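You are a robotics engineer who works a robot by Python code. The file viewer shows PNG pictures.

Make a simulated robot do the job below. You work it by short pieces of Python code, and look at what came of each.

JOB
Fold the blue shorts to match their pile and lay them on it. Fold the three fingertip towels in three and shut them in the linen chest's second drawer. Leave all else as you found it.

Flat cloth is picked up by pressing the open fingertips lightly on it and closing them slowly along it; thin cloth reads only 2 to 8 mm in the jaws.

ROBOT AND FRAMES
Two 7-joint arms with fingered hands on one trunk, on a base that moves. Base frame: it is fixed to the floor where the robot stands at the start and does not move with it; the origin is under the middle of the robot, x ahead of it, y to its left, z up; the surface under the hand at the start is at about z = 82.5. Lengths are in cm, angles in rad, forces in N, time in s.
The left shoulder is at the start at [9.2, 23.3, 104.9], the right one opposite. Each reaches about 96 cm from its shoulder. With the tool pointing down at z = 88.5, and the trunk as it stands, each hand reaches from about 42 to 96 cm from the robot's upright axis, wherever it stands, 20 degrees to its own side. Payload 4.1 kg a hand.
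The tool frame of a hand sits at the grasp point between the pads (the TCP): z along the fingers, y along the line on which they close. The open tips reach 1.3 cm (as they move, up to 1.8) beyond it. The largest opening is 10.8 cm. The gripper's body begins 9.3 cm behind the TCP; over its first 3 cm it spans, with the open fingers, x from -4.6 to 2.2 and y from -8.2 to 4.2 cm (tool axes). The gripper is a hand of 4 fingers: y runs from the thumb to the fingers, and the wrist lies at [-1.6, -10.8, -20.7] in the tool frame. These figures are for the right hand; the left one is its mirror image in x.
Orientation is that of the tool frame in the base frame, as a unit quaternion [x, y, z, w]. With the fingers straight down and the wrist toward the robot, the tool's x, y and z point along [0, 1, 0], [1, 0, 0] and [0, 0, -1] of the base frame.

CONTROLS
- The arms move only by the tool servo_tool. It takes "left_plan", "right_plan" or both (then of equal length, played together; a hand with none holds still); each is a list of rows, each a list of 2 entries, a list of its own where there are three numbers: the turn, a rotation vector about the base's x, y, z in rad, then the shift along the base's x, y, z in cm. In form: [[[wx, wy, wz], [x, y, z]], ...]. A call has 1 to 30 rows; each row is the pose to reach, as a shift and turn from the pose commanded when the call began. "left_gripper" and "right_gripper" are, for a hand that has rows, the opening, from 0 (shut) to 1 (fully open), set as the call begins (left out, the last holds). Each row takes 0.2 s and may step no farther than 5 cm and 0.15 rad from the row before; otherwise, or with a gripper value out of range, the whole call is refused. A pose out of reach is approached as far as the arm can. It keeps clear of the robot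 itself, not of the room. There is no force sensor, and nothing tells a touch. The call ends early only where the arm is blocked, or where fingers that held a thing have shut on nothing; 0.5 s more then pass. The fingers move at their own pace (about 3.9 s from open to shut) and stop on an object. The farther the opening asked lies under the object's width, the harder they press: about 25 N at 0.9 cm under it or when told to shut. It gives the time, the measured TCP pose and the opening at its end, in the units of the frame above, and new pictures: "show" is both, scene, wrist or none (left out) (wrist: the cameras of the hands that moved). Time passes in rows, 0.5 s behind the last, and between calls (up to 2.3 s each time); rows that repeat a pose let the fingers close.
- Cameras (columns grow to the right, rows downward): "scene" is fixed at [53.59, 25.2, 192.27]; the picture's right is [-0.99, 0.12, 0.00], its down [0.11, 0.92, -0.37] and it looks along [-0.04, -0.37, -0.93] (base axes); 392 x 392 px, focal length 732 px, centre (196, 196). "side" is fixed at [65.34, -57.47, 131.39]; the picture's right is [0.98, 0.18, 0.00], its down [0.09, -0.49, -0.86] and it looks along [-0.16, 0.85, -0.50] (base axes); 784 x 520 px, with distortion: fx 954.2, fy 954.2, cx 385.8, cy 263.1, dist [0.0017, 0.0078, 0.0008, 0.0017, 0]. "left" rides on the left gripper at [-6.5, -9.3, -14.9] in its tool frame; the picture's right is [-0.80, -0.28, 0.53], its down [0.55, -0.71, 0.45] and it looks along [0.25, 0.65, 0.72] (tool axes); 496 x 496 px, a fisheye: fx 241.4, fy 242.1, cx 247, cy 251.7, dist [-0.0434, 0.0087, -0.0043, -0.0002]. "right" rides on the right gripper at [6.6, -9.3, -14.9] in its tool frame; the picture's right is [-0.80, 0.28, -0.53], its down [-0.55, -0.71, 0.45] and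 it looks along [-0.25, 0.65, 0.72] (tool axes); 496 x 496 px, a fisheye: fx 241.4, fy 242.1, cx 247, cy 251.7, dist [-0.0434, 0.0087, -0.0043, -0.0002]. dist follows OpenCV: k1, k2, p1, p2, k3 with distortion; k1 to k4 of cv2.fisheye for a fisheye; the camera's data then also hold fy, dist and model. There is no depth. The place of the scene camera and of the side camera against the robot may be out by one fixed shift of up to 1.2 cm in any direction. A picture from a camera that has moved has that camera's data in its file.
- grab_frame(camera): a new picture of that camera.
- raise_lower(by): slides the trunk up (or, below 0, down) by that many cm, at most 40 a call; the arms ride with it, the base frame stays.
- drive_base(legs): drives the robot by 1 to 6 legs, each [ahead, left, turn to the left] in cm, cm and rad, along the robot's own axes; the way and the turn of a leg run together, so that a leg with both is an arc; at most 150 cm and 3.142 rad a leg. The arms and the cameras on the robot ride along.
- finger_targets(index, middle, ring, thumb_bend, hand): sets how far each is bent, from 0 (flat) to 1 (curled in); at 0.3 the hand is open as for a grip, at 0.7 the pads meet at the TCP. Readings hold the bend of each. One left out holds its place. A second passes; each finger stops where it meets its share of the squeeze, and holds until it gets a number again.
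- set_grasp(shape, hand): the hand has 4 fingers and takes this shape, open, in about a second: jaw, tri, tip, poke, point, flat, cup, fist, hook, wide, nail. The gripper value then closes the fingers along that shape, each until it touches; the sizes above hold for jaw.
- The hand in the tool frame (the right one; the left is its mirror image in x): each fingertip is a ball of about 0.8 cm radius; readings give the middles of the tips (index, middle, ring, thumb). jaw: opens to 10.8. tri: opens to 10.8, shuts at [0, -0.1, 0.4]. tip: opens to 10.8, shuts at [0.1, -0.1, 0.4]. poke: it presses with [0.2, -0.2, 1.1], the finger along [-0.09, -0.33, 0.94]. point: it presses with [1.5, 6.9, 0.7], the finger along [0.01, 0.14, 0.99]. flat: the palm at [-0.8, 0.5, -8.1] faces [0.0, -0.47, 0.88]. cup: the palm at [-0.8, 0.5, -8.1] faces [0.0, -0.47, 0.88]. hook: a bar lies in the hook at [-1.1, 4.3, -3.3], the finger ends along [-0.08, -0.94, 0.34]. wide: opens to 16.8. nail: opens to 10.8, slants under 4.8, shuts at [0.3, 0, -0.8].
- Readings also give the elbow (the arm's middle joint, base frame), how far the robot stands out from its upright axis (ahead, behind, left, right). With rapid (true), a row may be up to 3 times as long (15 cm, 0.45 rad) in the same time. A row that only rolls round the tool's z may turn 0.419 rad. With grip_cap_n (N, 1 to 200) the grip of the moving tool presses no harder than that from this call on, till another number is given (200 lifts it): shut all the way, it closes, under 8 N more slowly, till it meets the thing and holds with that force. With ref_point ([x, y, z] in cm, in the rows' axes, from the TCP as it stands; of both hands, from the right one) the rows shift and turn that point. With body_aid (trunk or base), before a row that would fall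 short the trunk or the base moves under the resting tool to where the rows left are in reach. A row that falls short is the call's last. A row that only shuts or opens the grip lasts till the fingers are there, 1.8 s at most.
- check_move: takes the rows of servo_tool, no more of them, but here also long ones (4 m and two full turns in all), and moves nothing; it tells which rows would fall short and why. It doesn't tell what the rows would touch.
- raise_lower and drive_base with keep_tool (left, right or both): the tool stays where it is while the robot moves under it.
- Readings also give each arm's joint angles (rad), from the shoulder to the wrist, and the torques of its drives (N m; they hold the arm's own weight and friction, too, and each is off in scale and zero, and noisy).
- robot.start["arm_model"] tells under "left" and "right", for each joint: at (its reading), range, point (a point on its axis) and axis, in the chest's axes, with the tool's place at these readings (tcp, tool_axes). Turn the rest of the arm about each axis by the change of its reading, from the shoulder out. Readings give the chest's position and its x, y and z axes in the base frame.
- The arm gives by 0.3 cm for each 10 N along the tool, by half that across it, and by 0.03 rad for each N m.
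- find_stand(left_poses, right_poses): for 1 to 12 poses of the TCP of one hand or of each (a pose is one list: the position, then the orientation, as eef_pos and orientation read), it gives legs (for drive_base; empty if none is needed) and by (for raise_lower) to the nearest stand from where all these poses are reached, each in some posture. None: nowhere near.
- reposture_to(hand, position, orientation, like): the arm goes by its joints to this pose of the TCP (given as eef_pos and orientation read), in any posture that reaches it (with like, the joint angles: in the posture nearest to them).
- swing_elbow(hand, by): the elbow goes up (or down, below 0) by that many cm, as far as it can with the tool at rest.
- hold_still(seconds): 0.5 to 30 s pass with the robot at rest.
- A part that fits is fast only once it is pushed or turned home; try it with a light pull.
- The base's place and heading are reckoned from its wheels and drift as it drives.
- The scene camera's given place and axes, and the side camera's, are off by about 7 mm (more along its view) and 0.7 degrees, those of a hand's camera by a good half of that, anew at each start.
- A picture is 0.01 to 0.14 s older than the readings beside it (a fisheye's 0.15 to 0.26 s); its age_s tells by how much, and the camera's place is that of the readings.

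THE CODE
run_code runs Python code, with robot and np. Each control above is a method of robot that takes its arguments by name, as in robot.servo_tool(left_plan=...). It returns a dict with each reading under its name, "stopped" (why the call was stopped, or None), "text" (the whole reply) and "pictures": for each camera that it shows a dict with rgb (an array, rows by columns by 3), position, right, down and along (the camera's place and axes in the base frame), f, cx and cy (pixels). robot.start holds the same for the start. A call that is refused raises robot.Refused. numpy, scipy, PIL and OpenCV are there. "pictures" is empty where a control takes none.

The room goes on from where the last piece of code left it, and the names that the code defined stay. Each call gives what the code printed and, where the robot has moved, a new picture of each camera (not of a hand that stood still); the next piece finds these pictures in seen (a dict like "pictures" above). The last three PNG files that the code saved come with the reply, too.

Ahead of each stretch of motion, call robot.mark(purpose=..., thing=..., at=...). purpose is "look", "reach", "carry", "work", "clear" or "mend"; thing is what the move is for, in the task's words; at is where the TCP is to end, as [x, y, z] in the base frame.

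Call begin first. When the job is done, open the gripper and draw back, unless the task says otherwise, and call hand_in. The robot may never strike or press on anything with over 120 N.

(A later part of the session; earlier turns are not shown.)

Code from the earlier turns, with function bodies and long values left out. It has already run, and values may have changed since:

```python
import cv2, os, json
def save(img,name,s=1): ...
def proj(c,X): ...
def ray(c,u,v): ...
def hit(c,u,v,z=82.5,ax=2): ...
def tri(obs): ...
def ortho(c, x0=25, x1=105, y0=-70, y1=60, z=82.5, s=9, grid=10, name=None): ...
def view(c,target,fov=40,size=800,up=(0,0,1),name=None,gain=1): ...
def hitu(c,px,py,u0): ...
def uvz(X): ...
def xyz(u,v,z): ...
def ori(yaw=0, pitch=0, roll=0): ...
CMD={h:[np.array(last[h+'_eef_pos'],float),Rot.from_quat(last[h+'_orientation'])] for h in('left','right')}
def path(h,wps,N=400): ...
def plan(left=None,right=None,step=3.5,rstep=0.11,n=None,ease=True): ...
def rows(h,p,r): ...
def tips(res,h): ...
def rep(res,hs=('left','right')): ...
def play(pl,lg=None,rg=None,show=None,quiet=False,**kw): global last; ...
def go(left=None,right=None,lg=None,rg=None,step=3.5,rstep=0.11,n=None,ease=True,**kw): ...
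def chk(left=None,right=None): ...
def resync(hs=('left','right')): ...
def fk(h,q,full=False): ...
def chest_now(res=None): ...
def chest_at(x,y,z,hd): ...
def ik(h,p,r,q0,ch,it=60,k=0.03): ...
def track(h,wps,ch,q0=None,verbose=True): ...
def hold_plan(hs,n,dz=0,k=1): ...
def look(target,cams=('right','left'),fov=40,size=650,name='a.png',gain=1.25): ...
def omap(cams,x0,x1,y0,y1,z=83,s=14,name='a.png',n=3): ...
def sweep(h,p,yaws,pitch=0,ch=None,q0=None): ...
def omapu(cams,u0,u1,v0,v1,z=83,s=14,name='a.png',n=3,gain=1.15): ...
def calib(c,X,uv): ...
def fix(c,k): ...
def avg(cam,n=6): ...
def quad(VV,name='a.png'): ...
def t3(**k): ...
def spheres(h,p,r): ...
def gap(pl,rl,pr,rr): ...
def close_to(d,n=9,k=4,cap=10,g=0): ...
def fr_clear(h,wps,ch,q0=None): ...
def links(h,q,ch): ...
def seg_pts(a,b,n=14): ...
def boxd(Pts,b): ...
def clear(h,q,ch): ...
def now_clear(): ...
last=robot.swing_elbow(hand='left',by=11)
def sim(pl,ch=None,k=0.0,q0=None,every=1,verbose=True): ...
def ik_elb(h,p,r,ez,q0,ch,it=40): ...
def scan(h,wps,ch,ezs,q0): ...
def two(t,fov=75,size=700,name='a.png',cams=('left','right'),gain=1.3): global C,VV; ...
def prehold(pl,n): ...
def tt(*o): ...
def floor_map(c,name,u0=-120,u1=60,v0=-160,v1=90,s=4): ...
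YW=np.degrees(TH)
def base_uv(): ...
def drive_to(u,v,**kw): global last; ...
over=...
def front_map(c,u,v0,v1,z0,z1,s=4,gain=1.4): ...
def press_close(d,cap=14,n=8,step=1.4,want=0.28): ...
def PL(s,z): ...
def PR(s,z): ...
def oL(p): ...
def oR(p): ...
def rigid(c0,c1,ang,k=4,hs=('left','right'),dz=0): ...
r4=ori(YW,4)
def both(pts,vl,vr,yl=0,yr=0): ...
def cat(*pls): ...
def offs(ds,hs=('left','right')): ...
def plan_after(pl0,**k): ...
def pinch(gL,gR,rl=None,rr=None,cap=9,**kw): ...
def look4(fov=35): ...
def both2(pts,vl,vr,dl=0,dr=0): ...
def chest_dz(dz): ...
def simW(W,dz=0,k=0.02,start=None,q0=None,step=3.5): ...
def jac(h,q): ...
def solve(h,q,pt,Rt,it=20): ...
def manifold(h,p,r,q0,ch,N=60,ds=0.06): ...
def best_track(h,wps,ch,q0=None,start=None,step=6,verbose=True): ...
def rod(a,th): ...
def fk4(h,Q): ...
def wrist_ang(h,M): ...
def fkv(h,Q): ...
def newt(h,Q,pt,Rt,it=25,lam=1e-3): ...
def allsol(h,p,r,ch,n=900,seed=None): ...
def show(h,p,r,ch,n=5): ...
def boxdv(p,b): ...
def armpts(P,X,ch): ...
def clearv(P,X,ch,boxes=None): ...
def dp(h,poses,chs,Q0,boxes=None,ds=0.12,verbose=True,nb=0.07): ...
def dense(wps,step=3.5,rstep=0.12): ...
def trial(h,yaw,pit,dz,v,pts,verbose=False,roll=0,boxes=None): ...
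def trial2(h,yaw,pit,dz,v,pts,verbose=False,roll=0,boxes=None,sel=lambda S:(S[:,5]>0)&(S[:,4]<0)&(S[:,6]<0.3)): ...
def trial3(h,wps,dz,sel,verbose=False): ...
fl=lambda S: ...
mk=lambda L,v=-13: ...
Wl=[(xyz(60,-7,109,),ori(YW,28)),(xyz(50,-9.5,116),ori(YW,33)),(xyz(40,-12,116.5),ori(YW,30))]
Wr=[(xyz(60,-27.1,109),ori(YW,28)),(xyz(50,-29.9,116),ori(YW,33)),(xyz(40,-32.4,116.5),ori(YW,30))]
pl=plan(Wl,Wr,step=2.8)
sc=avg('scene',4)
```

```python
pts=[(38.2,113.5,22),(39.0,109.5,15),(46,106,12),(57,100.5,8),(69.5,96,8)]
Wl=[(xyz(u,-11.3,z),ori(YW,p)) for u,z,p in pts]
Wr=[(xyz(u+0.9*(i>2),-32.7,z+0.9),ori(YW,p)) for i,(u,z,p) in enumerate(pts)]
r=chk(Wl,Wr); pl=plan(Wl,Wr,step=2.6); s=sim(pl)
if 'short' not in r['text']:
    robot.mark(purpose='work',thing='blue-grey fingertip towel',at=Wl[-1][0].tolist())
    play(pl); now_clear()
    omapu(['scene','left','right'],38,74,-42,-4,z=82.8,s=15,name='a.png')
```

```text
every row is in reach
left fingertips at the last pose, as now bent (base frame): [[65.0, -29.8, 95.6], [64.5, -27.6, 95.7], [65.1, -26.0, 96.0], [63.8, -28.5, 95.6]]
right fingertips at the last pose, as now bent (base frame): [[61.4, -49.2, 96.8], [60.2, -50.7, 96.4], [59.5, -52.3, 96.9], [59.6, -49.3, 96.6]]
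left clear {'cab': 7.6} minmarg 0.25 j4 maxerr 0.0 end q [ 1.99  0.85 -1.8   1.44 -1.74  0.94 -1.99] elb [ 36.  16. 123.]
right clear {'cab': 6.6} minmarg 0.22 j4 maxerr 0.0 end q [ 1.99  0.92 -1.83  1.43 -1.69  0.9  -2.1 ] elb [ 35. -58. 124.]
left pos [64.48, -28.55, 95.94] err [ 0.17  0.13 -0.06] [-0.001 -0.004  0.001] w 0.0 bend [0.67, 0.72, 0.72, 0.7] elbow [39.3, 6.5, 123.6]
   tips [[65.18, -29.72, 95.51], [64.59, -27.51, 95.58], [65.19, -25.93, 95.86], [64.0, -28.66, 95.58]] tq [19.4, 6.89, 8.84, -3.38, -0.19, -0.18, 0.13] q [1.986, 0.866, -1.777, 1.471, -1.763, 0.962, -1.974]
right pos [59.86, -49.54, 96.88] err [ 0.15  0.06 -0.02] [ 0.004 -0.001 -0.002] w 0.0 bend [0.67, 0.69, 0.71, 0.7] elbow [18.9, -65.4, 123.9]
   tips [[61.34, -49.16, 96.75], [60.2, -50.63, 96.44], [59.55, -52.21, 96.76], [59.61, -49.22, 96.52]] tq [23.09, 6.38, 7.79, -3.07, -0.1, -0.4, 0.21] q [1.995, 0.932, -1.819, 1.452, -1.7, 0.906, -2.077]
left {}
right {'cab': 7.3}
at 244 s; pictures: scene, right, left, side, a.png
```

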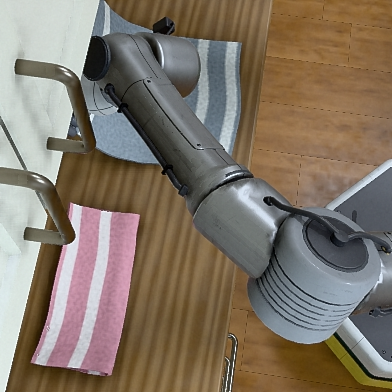

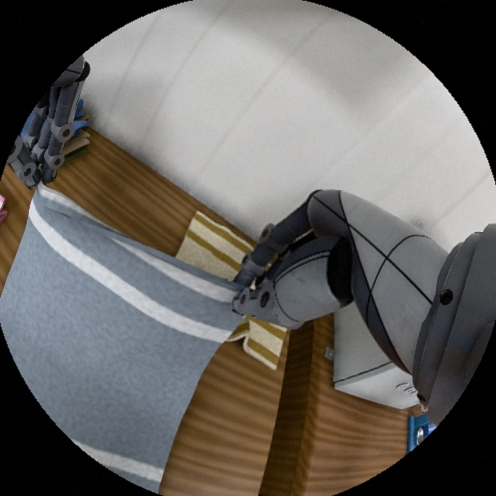

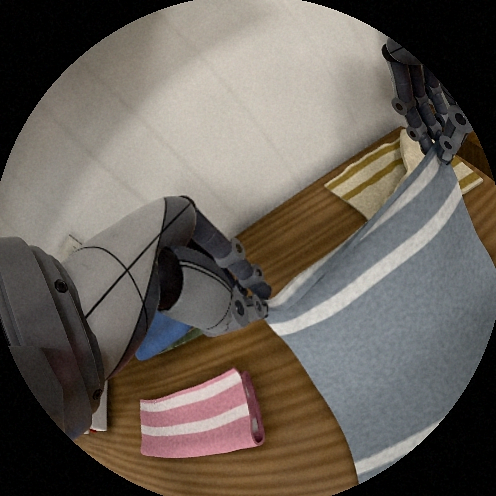

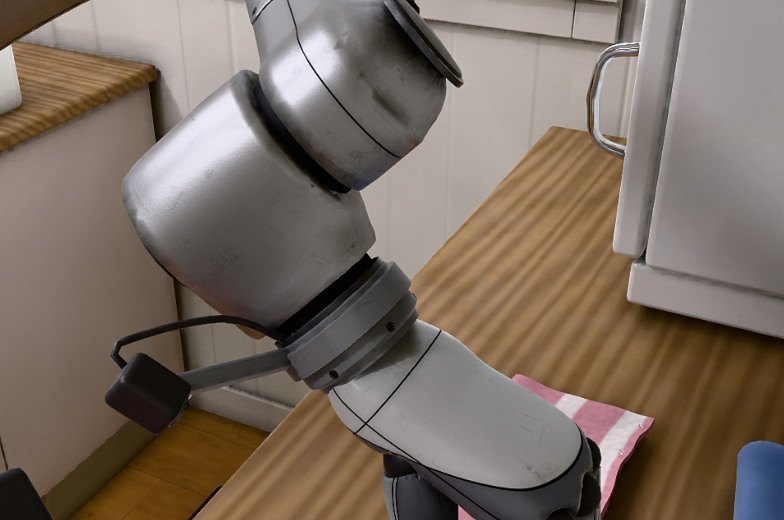

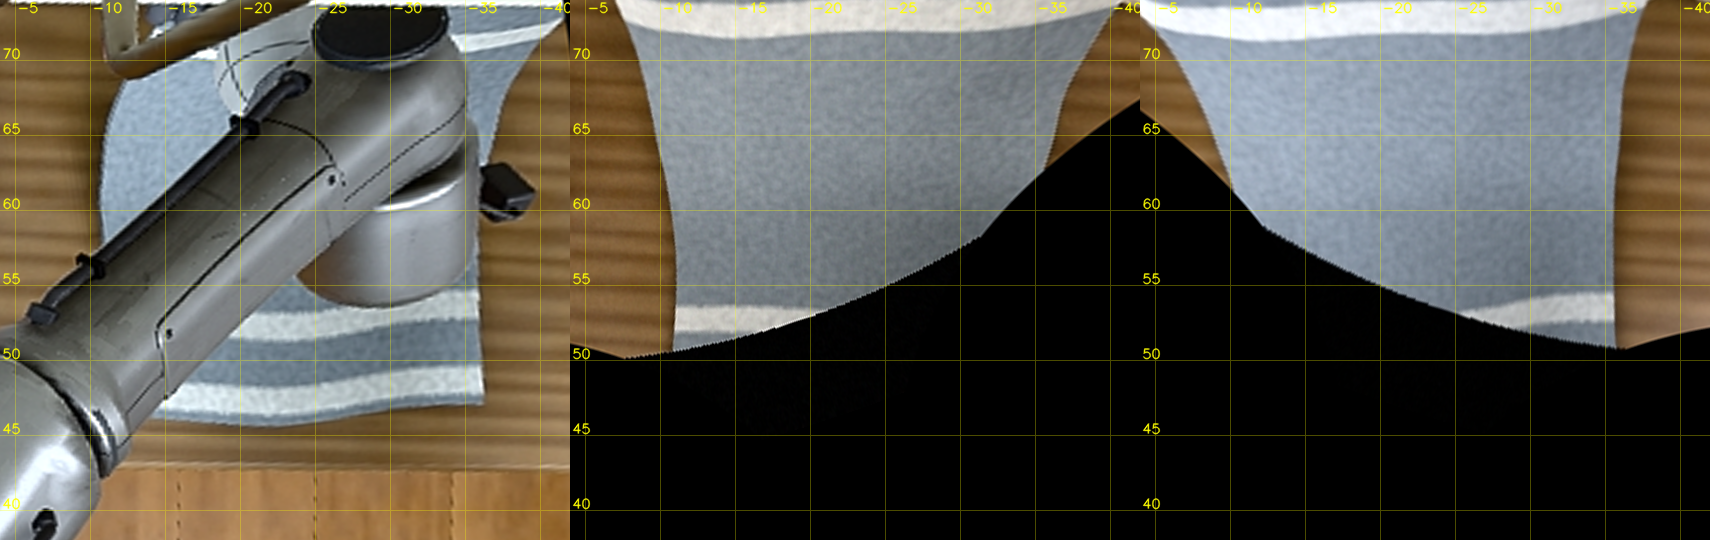

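```python
Wl=[(xyz(u,-11.5,z),ori(YW,p)) for u,z,p in[(69.6,92,10),(67.3,90,16),(63.0,88.2,24),(59.4,85.7,28)]]
Wr=[(xyz(u,-33.1,z),ori(YW,p)) for u,z,p in[(70.3,93,10),(67.8,90.8,16),(63.0,88.6,24),(58.9,85.7,28)]]
r=chk(Wl,Wr); pl=plan(Wl,Wr,step=1.8); s=sim(pl)
if 'short' not in r['text']:
    robot.mark(purpose='work',thing='blue-grey fingertip towel',at=Wl[-1][0].tolist())
    play(pl); now_clear()
    omapu(['scene','left','right'],40,74,-42,-4,z=83.3,s=15,name='a.png')
    two(xyz(60,-22,84),fov=80,size=700,name='b.png')
```

```text
every row is in reach
left fingertips at the last pose, as now bent (base frame): [[55.3, -27.4, 85.5], [54.8, -25.2, 85.3], [55.3, -23.6, 85.7], [54.2, -26.3, 85.2]]
right fingertips at the last pose, as now bent (base frame): [[50.0, -46.6, 86.0], [49.1, -48.2, 85.5], [48.3, -49.7, 85.8], [48.5, -46.8, 85.3]]
left clear {} minmarg 0.29 j5 maxerr 0.0 end q [ 1.9   0.82 -1.85  2.12 -2.57  1.32 -1.09] elb [ 38.  16. 120.]
right clear {} minmarg 0.23 j5 maxerr 0.0 end q [ 1.88  0.95 -1.87  2.19 -2.63  1.27 -1.12] elb [ 36. -60. 120.]
left pos [54.56, -26.17, 85.66] err [ 0.07  0.12 -0.04] [0.003 0.005 0.004] w 0.0 bend [0.66, 0.72, 0.72, 0.7] elbow [40.8, 5.5, 120.7]
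   tips [[55.35, -27.36, 85.57], [54.79, -25.16, 85.27], [55.29, -23.56, 85.6], [54.22, -26.32, 85.18]] tq [17.15, 5.43, 8.21, -2.43, -0.9, 0.47, 0.13] q [1.911, 0.824, -1.847, 2.122, -2.559, 1.325, -1.091]
right pos [48.61, -47.05, 85.6] err [ 0.12 -0.   -0.1 ] [-0.002  0.002 -0.004] w 0.0 bend [0.67, 0.69, 0.71, 0.7] elbow [19.2, -67.7, 119.9]
   tips [[50.21, -46.67, 85.91], [49.05, -48.17, 85.4], [48.31, -49.72, 85.64], [48.5, -46.77, 85.15]] tq [20.28, 5.27, 6.85, -0.64, -0.78, 0.51, 0.16] q [1.871, 0.958, -1.847, 2.192, -2.623, 1.288, -1.136]
left {}
right {}
at 248 s; pictures: scene, right, left, side, a.png, b.png
```

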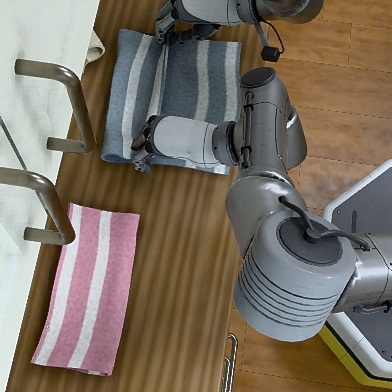

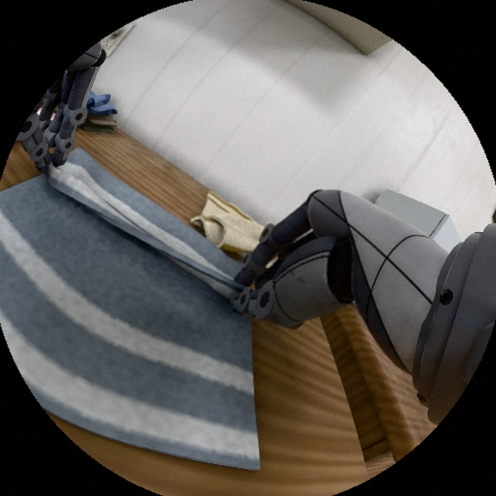

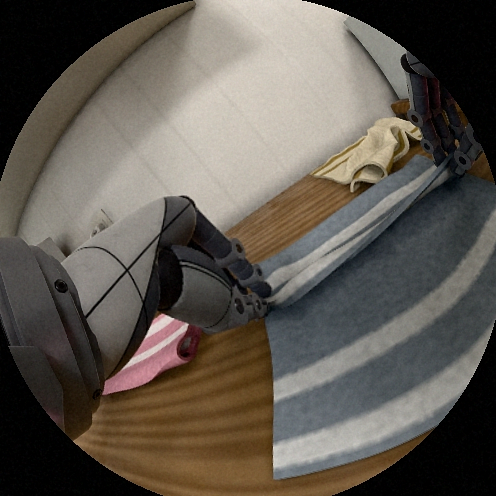

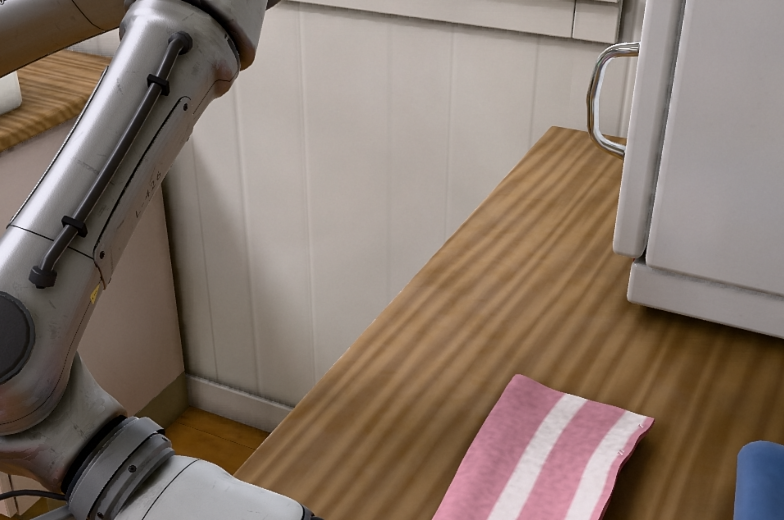

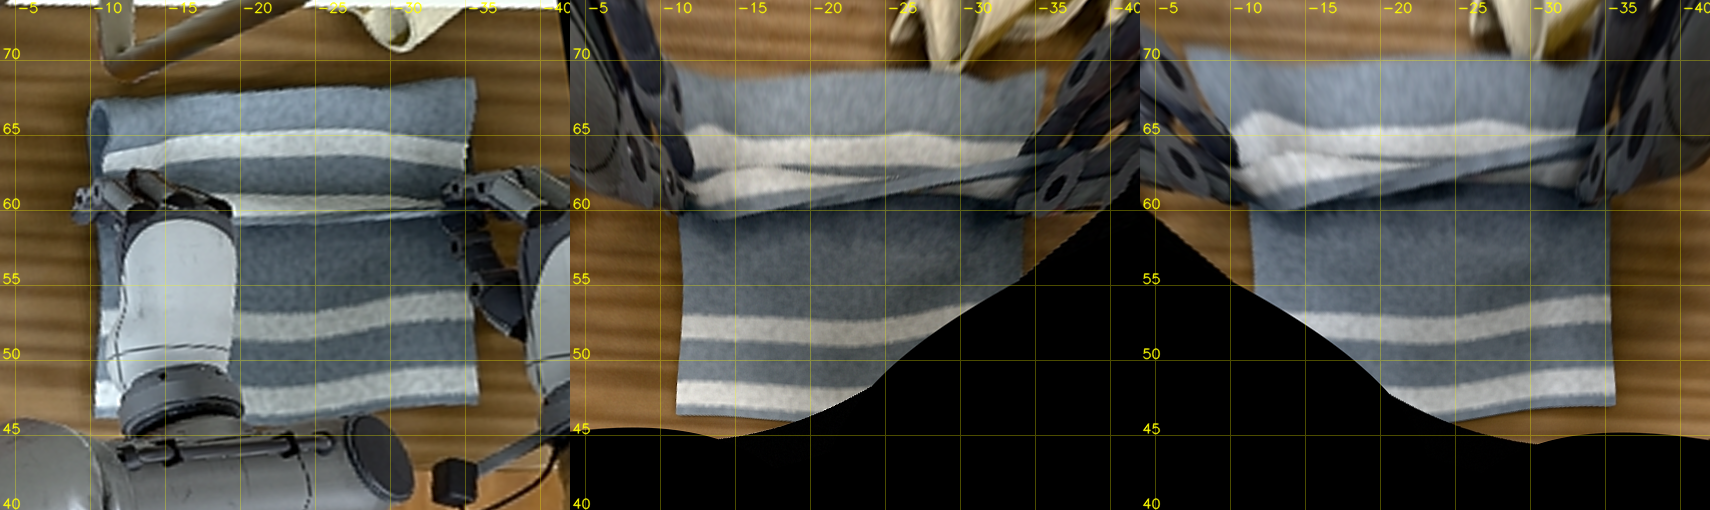

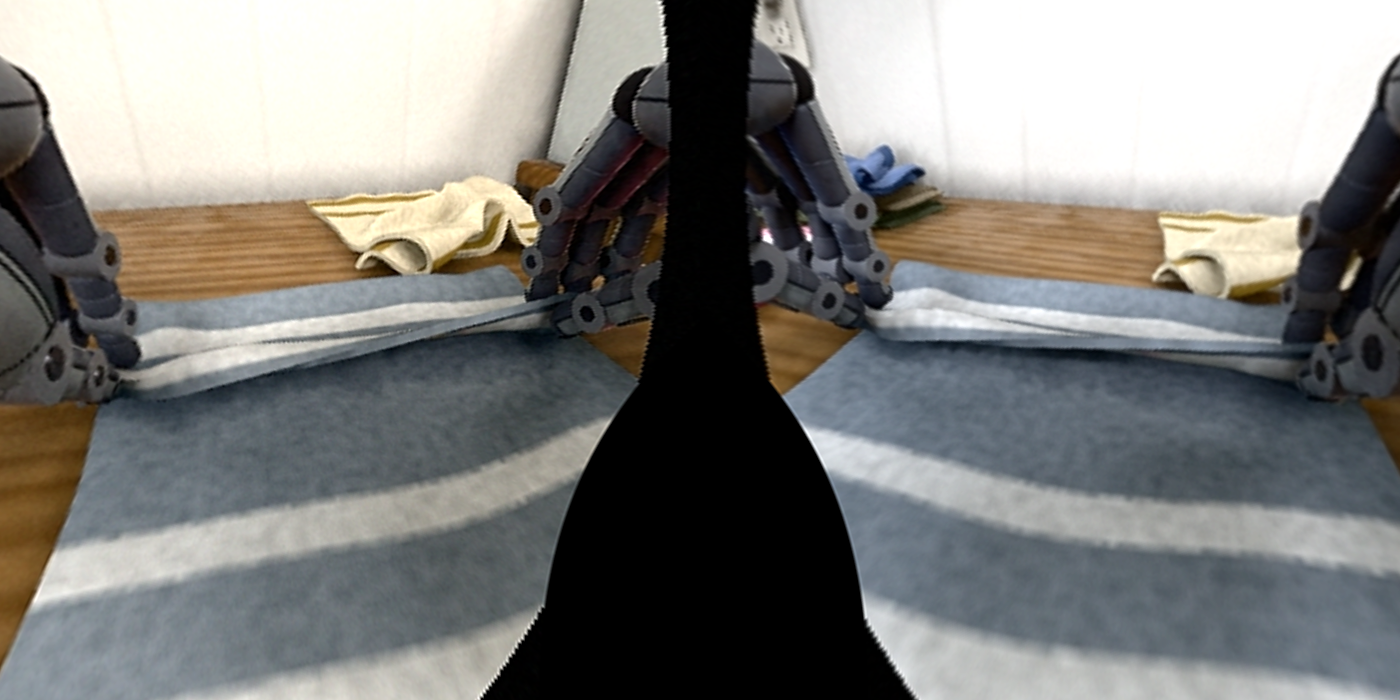

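```python
p0=offs([(0,0,0),(0,0,0.1),(-0.1,0,0.3),(-0.3,0,0.8),(-0.5,0,1.8)])
Wl=[(xyz(57.5,-12,90.5),ori(YW,22)),(xyz(52.5,-13.3,91),ori(YW,12)),(xyz(47.7,-14.1,88),r4)]
Wr=[(xyz(57,-33.1,90.5),ori(YW,22)),(xyz(52.5,-33,91),ori(YW,12)),(xyz(48.3,-32.9,88),r4)]
pl=plan_after(p0,left=Wl,right=Wr,step=2.6); s=sim(pl); r=chk(Wl,Wr)
robot.mark(purpose='reach',thing='blue-grey fingertip towel',at=Wl[-1][0].tolist())
play(pl,lg=0.35,rg=0.35)
over('a.png',z=82.7)
omapu(['scene','left','right'],40,74,-42,-4,z=83,s=15,name='b.png')
two(xyz(58,-22,84),fov=80,size=700,name='c.png')
```

```text
left clear {} minmarg 0.29 j5 maxerr 0.0 end q [ 2.05  0.87 -1.77  2.15 -1.96  1.19 -1.3 ] elb [ 35.  16. 125.]
right clear {} minmarg 0.24 j5 maxerr 0.0 end q [ 2.04  1.07 -1.84  2.22 -2.    1.11 -1.42] elb [ 32. -63. 125.]
every row is in reach
left fingertips at the last pose, as now bent (base frame): [[43.1, -26.9, 87.4], [42.7, -24.7, 87.7], [43.3, -23.1, 88.0], [42.1, -25.8, 87.6]]
right fingertips at the last pose, as now bent (base frame): [[39.9, -43.7, 87.8], [38.7, -45.3, 87.4], [38.1, -46.8, 87.9], [38.1, -43.9, 87.7]]
left pos [42.55, -25.7, 87.92] err [ 0.03  0.12 -0.08] [ 0.    -0.002  0.003] w 3.85 bend [0.56, 0.56, 0.56, 0.55] elbow [38.2, 6.2, 125.7]
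   tips [[44.95, -27.14, 87.77], [45.48, -25.38, 87.72], [45.8, -23.58, 88.09], [40.0, -24.87, 87.45]] tq [15.24, 4.88, 7.96, -3.28, -0.46, 0.08, 0.06] q [2.053, 0.867, -1.768, 2.162, -1.963, 1.203, -1.286]
right pos [38.4, -44.18, 87.99] err [ 0.11 -0.03 -0.01] [ 0.004  0.001 -0.001] w 3.81 bend [0.56, 0.56, 0.56, 0.56] elbow [14.3, -68.4, 125.5]
   tips [[41.17, -43.94, 87.73], [40.81, -45.77, 87.73], [40.35, -47.59, 88.09], [35.83, -43.66, 87.51]] tq [16.75, 4.04, 6.53, -1.8, -0.32, 0.2, 0.12] q [2.054, 1.072, -1.852, 2.224, -1.998, 1.103, -1.41]
at 251 s; pictures: scene, right, left, side, a.png, b.png, c.png
```

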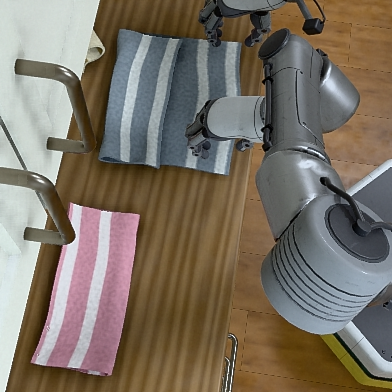

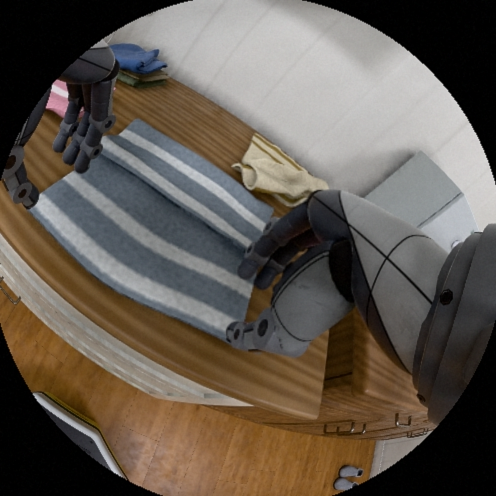

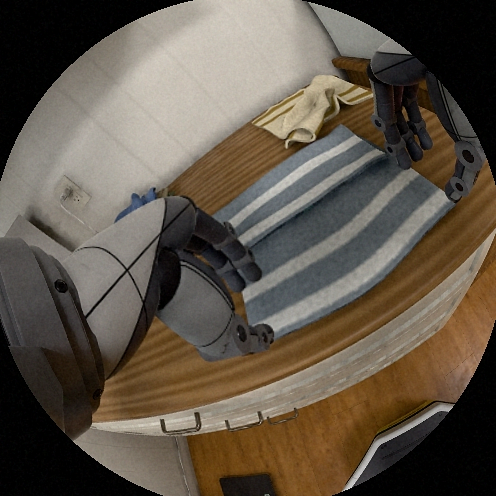

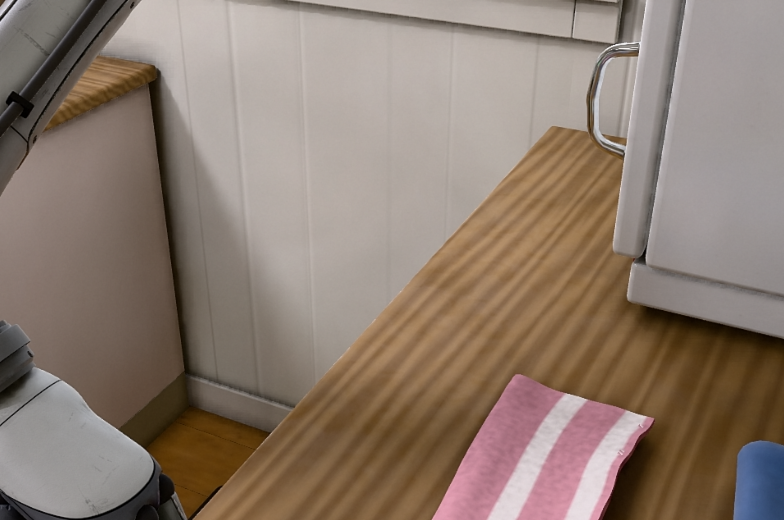

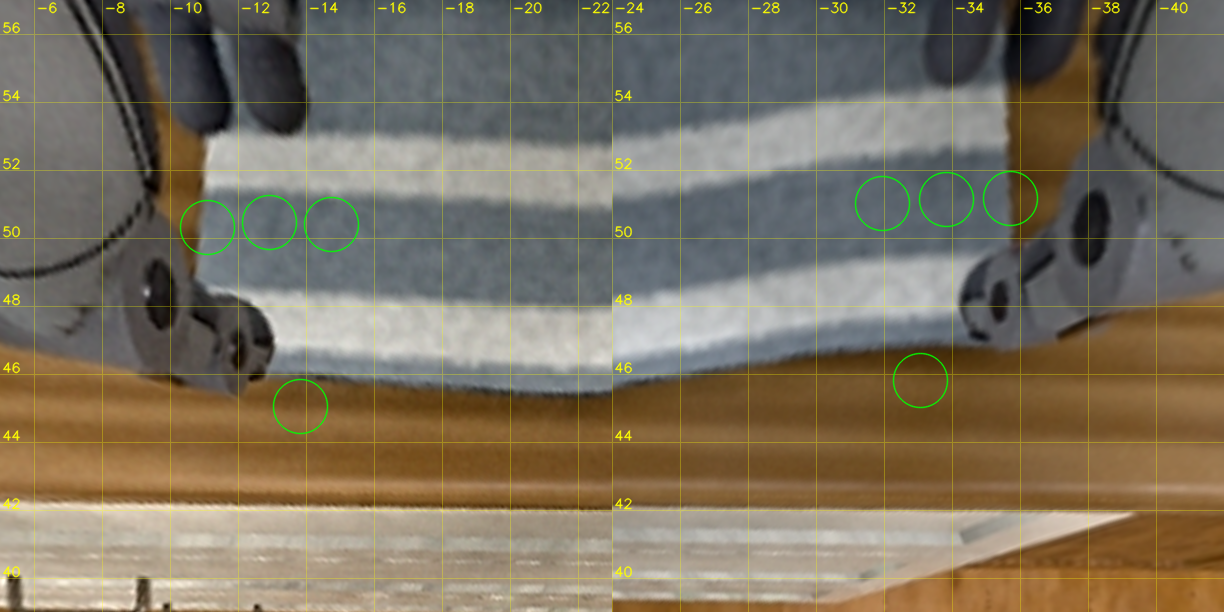

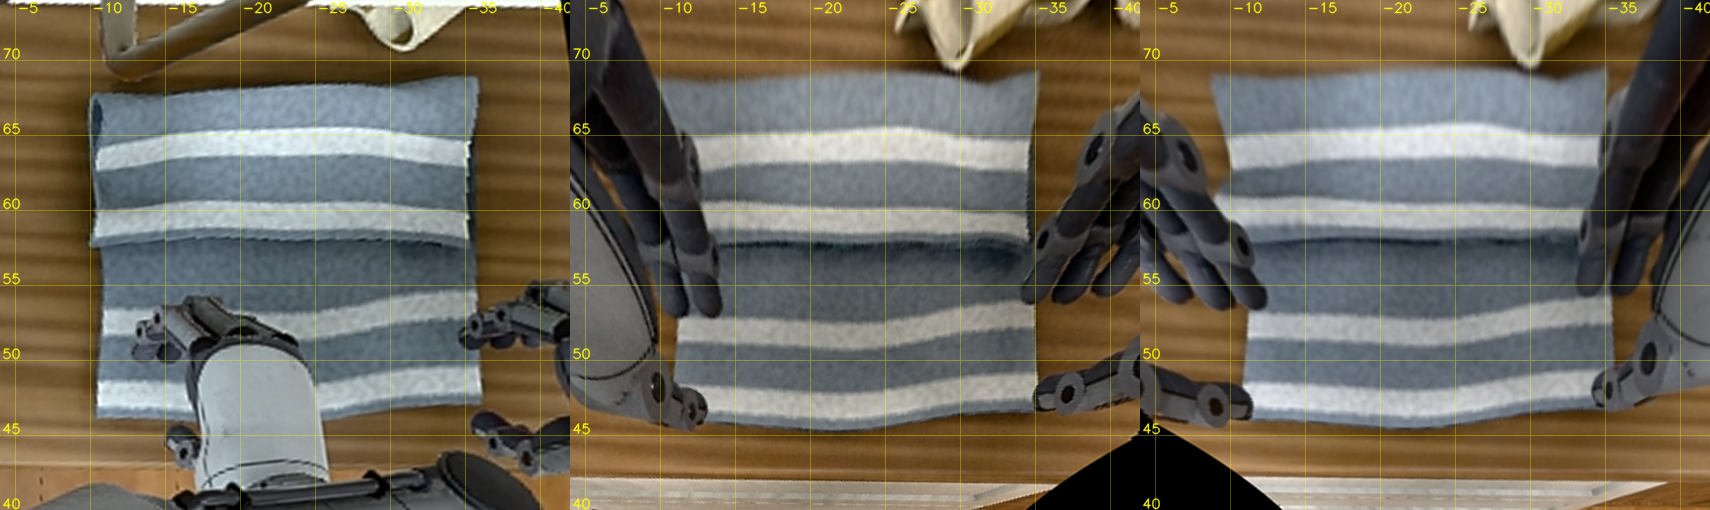

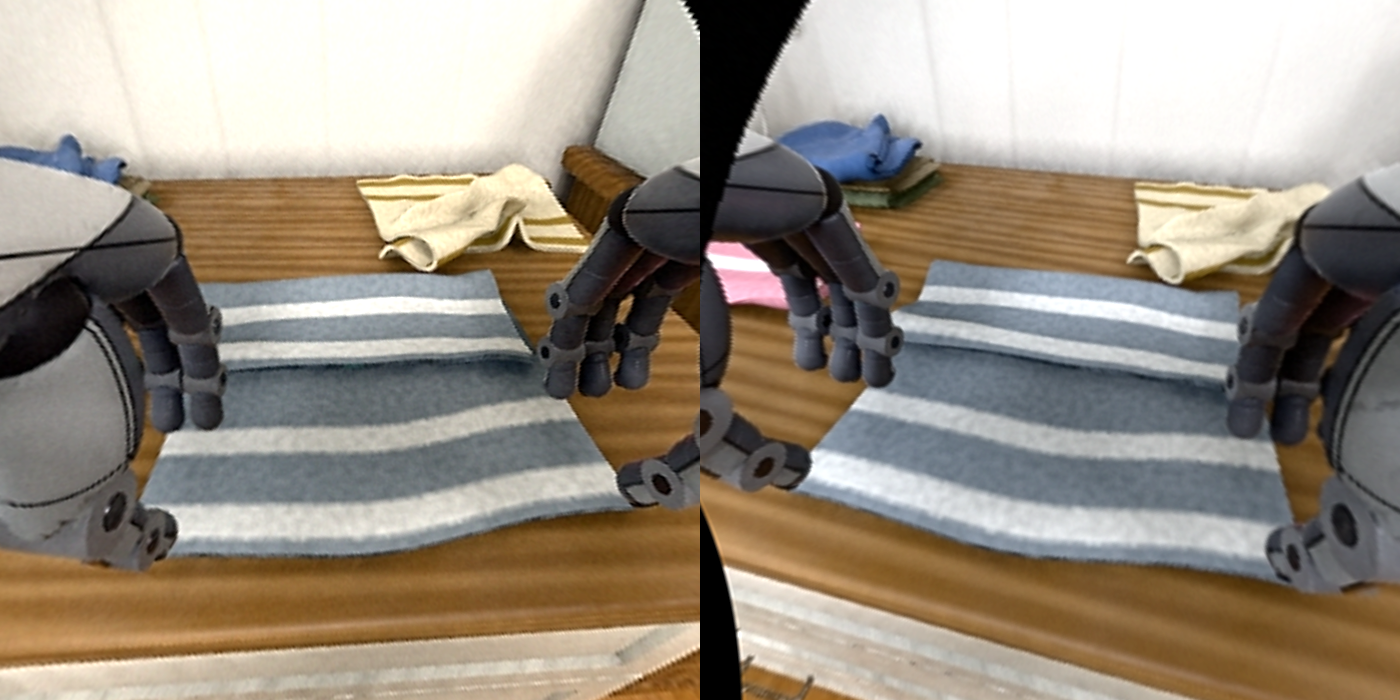

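```python
r5=ori(YW,5)
gL=xyz(47.65,-14.0,83.6); gR=xyz(48.4,-32.8,83.6)
robot.mark(purpose='reach',thing='blue-grey fingertip towel',at=gL.tolist())
pinch(gL,gR,r5,r5); look4()
omapu(['scene'],40,74,-42,-4,z=83.3,s=20,name='b.png')
```

```text
{'left': np.float64(0.38000000000000966), 'right': np.float64(0.39000000000000057)}
left pos [42.44, -25.64, 84.06] err [-0.05  0.07  0.46] [-0.007  0.004  0.001] w 0.0 bend [0.71, 0.71, 0.71, 0.7] elbow [39.7, 4.8, 123.1]
   tips [[42.46, -26.62, 83.72], [42.94, -24.69, 83.64], [43.19, -23.01, 83.88], [41.13, -25.27, 83.44]] tq [11.97, 3.59, 4.32, -1.87, 0.03, 0.12, -0.05] q [1.977, 0.82, -1.789, 2.183, -2.084, 1.218, -1.192]
right pos [38.5, -43.97, 84.08] err [0.08 0.11 0.48] [-0.001 -0.004  0.001] w 0.0 bend [0.69, 0.71, 0.72, 0.7] elbow [17.0, -68.0, 123.0]
   tips [[39.04, -43.14, 83.62], [38.54, -45.07, 83.51], [37.85, -46.56, 84.1], [37.21, -43.64, 83.37]] tq [12.57, 2.68, 2.97, 0.86, 0.77, 0.05, 0.02] q [1.967, 1.012, -1.857, 2.244, -2.142, 1.134, -1.299]
at 257 s; pictures: scene, right, left, side, a.png, b.png
```

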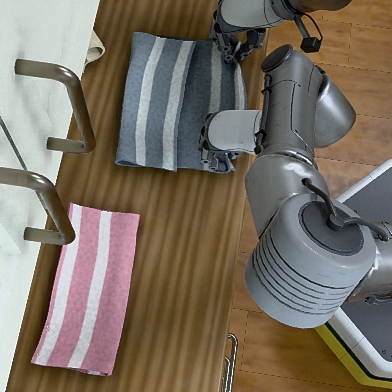

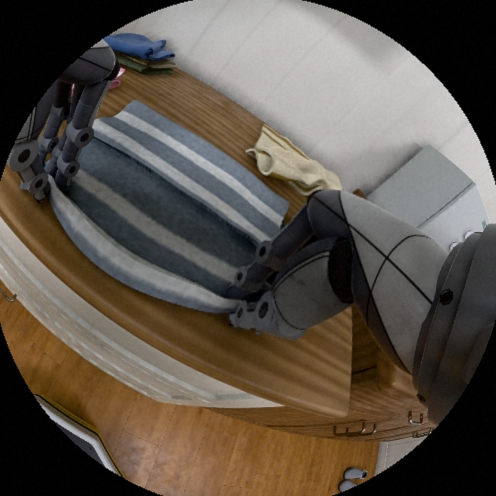

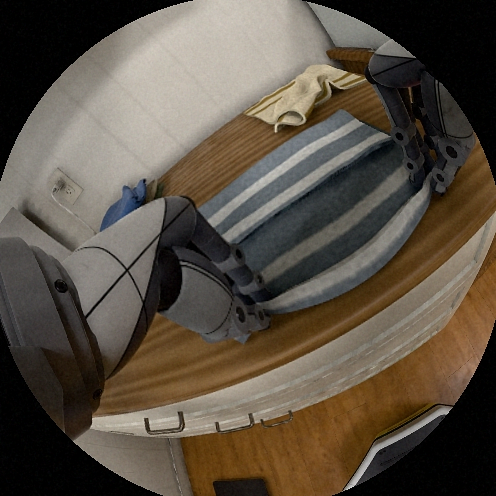

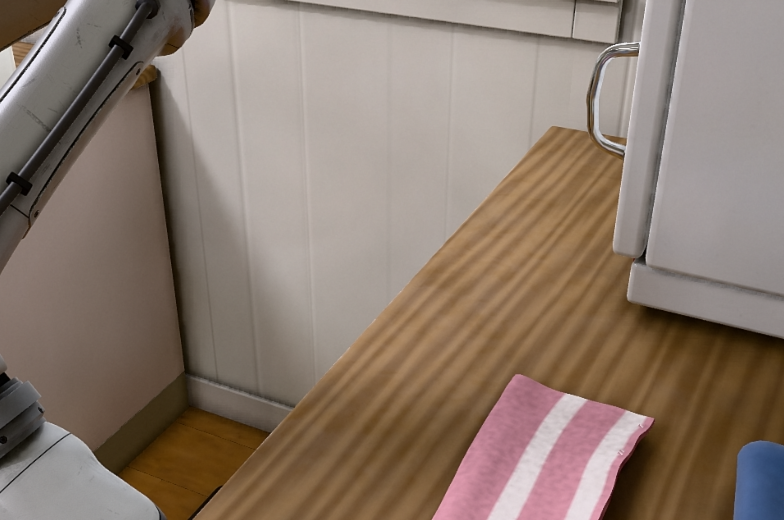

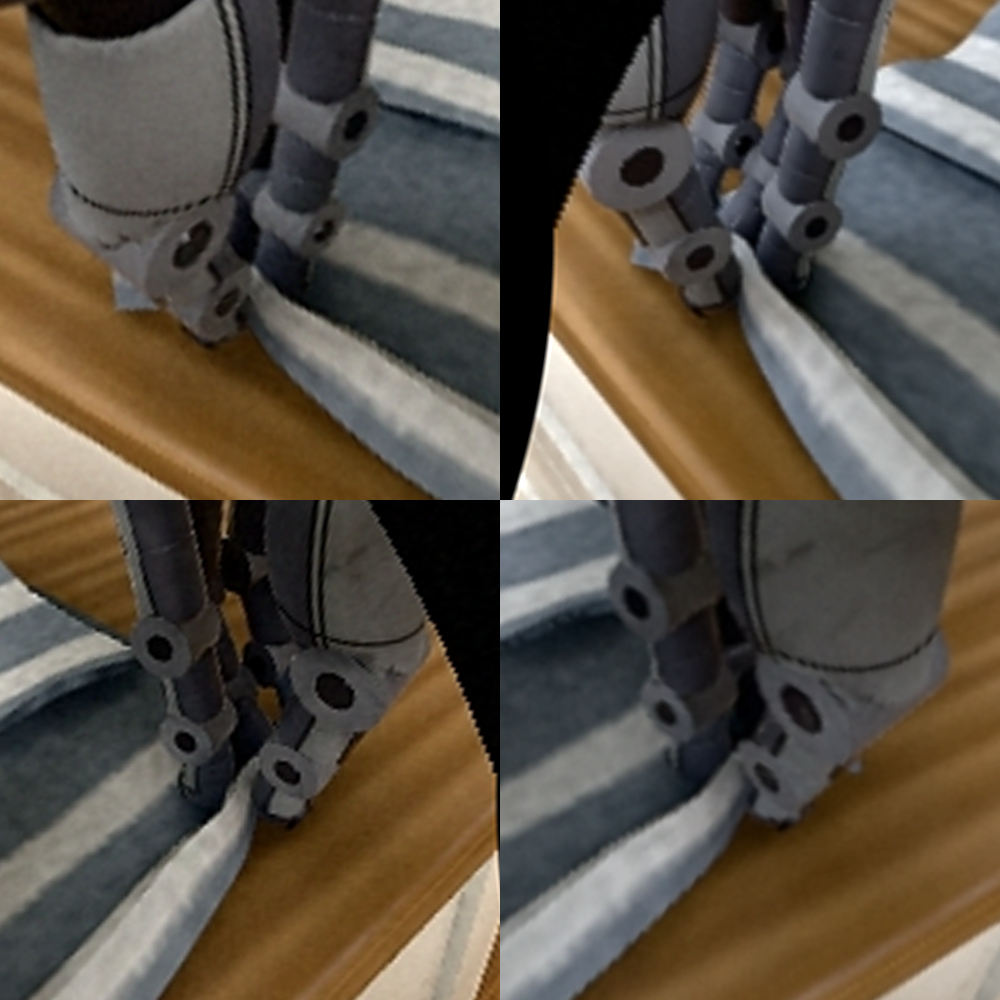

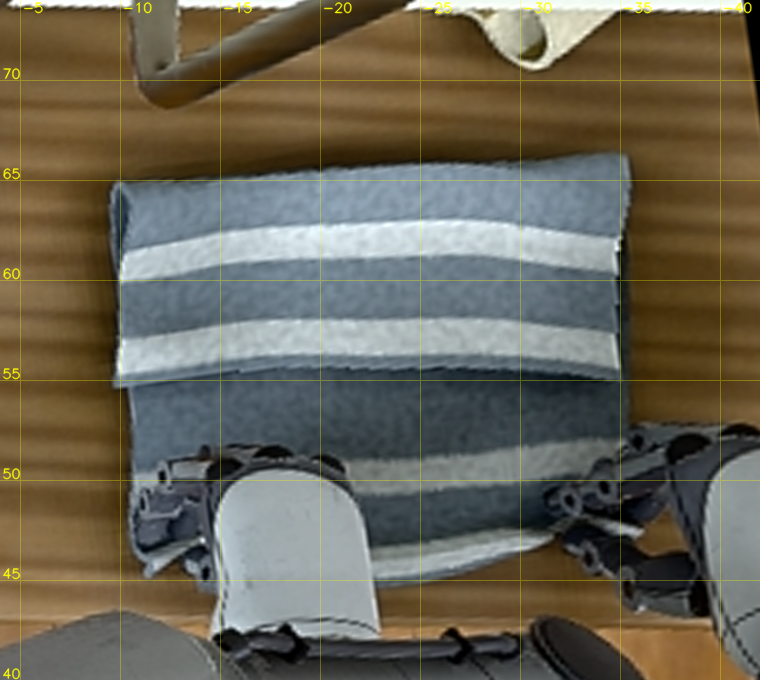

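```python
W=both2([(48.5,87.5,2),(50.8,90.3,-5),(54.6,91.4,-14),(58.8,90.1,-24),(62.4,86.6,-30)],-13.6,-32.5,-0.45,0.45)
r=chk(**W); pl=plan(**W,step=1.8); s=sim(pl)
robot.mark(purpose='work',thing='blue-grey fingertip towel',at=W['left'][-1][0].tolist())
play(pl); now_clear()
omapu(['scene','left','right'],40,74,-42,-4,z=83.5,s=15,name='a.png')
omapu(['left','right'],64,98,-52,-18,z=82.8,s=24,name='b.png',n=4)
```

```text
every row is in reach
left fingertips at the last pose, as now bent (base frame): [[56.2, -29.7, 86.1], [56.7, -27.9, 86.0], [57.1, -26.3, 86.5], [55.1, -28.5, 86.8]]
right fingertips at the last pose, as now bent (base frame): [[52.8, -46.5, 86.0], [52.3, -48.4, 86.0], [51.8, -50.1, 86.6], [51.1, -47.1, 86.9]]
left clear {} minmarg 0.36 j4 maxerr 0.0 end q [ 1.78  0.69 -1.74  1.14 -1.22  1.28 -2.4 ] elb [ 41.  12. 116.]
right clear {} minmarg 0.29 j4 maxerr 0.0 end q [ 1.79  0.79 -1.82  1.16 -1.16  1.24 -2.52] elb [ 39. -56. 117.]
left pos [56.48, -28.87, 86.5] err [ 0.06  0.1  -0.1 ] [ 0.001 -0.002 -0.002] w 0.0 bend [0.71, 0.71, 0.71, 0.7] elbow [42.7, 1.9, 115.9]
   tips [[56.26, -29.78, 86.06], [56.72, -27.85, 86.02], [57.14, -26.22, 86.34], [55.07, -28.46, 86.77]] tq [21.23, 8.38, 8.7, -3.04, 0.85, -0.14, 0.01] q [1.787, 0.705, -1.73, 1.18, -1.232, 1.283, -2.379]
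right pos [52.54, -47.43, 86.58] err [ 0.08  0.05 -0.02] [-0.003  0.     0.002] w 0.0 bend [0.7, 0.71, 0.72, 0.7] elbow [23.7, -64.2, 116.7]
   tips [[52.71, -46.48, 86.14], [52.2, -48.43, 85.93], [51.9, -50.02, 86.59], [50.99, -47.01, 86.9]] tq [25.15, 8.81, 7.47, -2.52, 0.65, -0.2, 0.14] q [1.794, 0.803, -1.803, 1.192, -1.182, 1.246, -2.494]
left {}
right {}
at 260 s; pictures: scene, right, left, side, a.png, b.png
```

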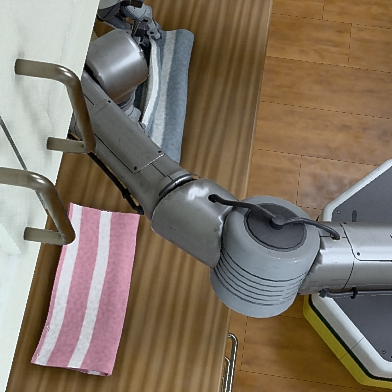

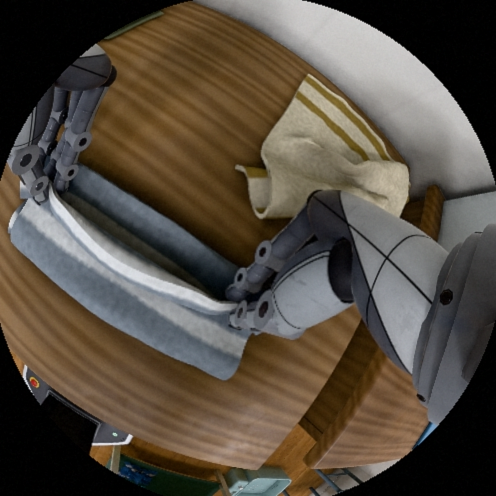

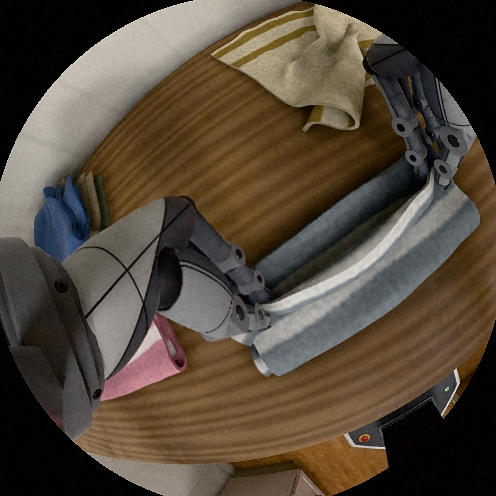

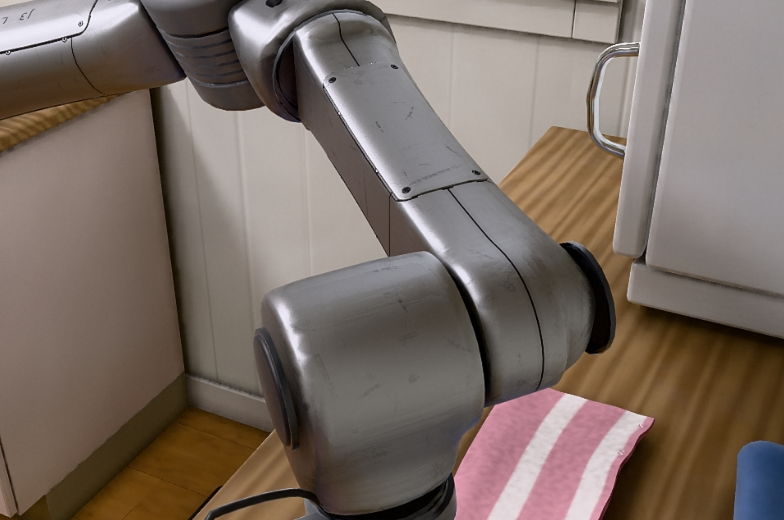

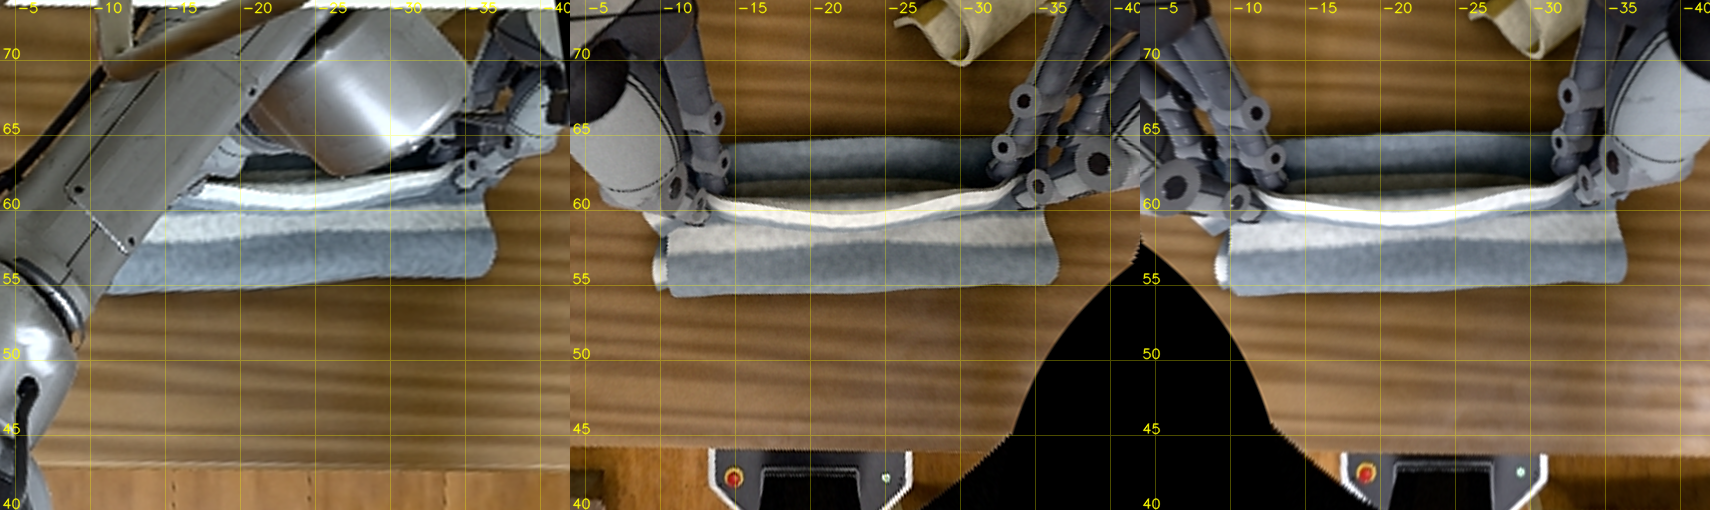

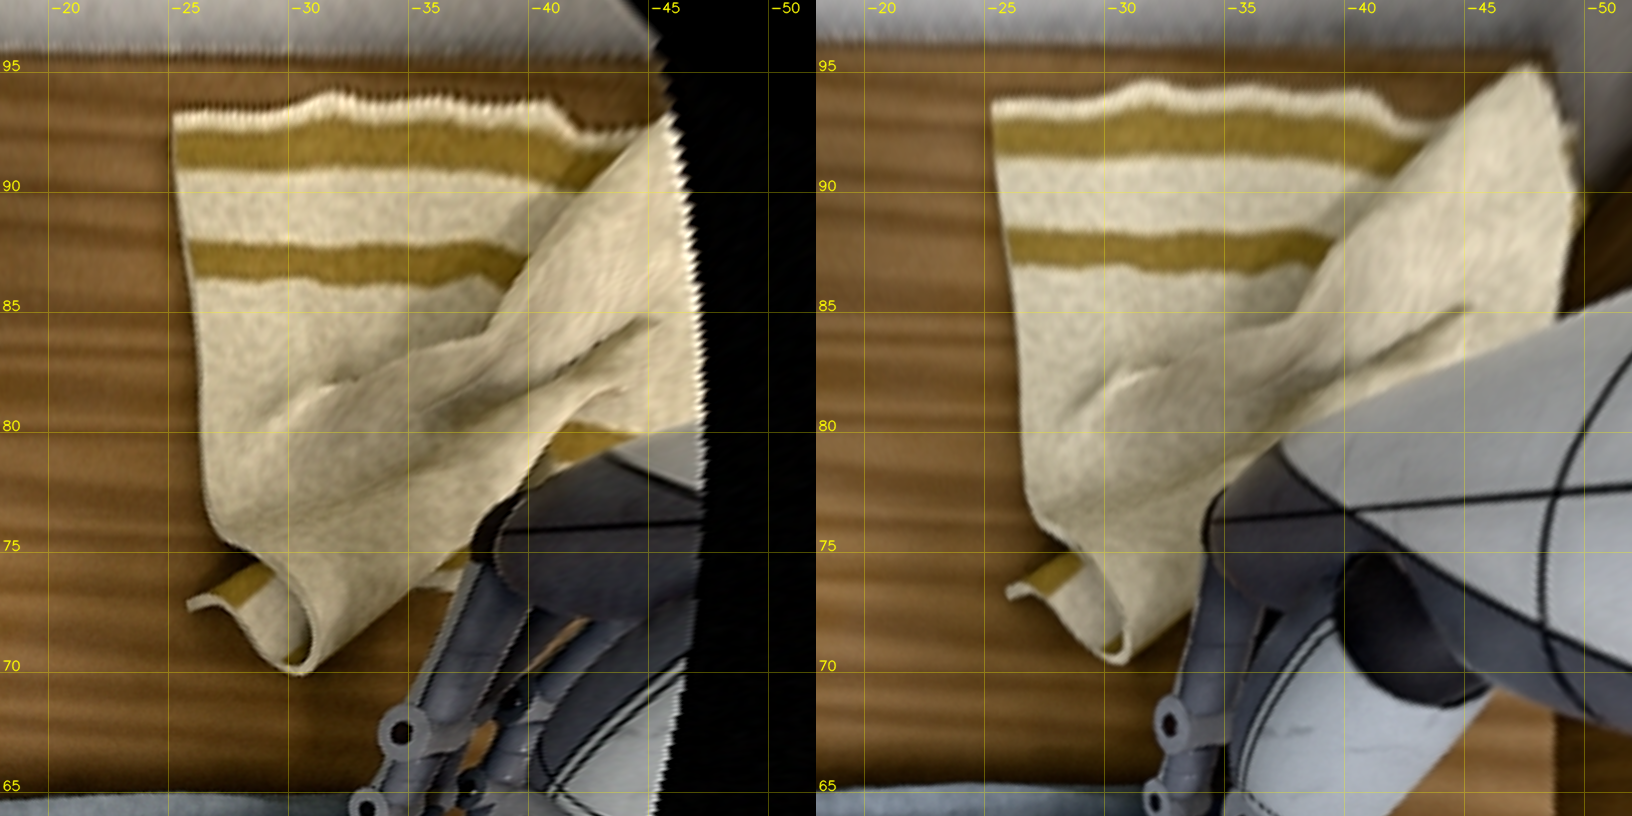

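```python
p0=offs([(0.15,0,0),(0.3,0,0.15),(0.6,0,0.45),(1.1,0,0.9),(1.7,0,1.7)])
Wl=[(xyz(64,-13.6,91),ori(YW,-22)),(xyz(59.8,-14.5,90),ori(YW,0))]
Wr=[(xyz(65,-32.5,91),ori(YW,-24)),(xyz(64,-36,95),ori(YW,-5))]
pl=plan_after(p0,left=Wl,right=Wr,step=2.6); s=sim(pl)
robot.mark(purpose='clear',thing='blue-grey fingertip towel',at=Wl[-1][0].tolist())
play(pl,lg=0.42,rg=0.335)
omapu(['scene','left','right'],40,74,-42,-4,z=83.5,s=15,name='a.png')
two(xyz(60,-22,84),fov=70,size=700,name='b.png')
```

```text
left clear {} minmarg 0.55 j7 maxerr 0.0 end q [ 2.01  0.83 -1.83  1.7  -1.74  1.01 -1.76] elb [ 37.  15. 124.]
right clear {} minmarg 0.44 j7 maxerr 0.0 end q [ 1.98  1.03 -1.83  1.53 -1.49  1.01 -2.24] elb [ 33. -62. 123.]
left pos [54.12, -29.19, 90.02] err [0.01 0.1  0.02] [-0.006  0.001 -0.003] w 4.44 bend [0.53, 0.53, 0.53, 0.54] elbow [39.0, 5.6, 124.2]
   tips [[56.84, -30.85, 89.61], [57.37, -29.01, 89.63], [57.76, -27.36, 90.05], [51.21, -28.04, 89.77]] tq [18.6, 6.73, 8.99, -3.61, 0.11, -0.1, 0.05] q [2.016, 0.845, -1.826, 1.717, -1.742, 1.009, -1.751]
right pos [52.69, -51.12, 95.05] err [0.01 0.03 0.05] [ 0.002  0.002 -0.002] w 3.6 bend [0.57, 0.57, 0.57, 0.57] elbow [16.1, -68.2, 123.7]
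   tips [[55.23, -51.03, 94.45], [54.92, -52.74, 94.43], [54.44, -54.42, 94.77], [50.15, -50.65, 94.99]] tq [22.54, 4.89, 8.22, -2.51, 0.48, -0.42, 0.17] q [1.993, 1.035, -1.838, 1.534, -1.482, 1.014, -2.236]
at 263 s; pictures: scene, right, left, side, a.png, b.png
```

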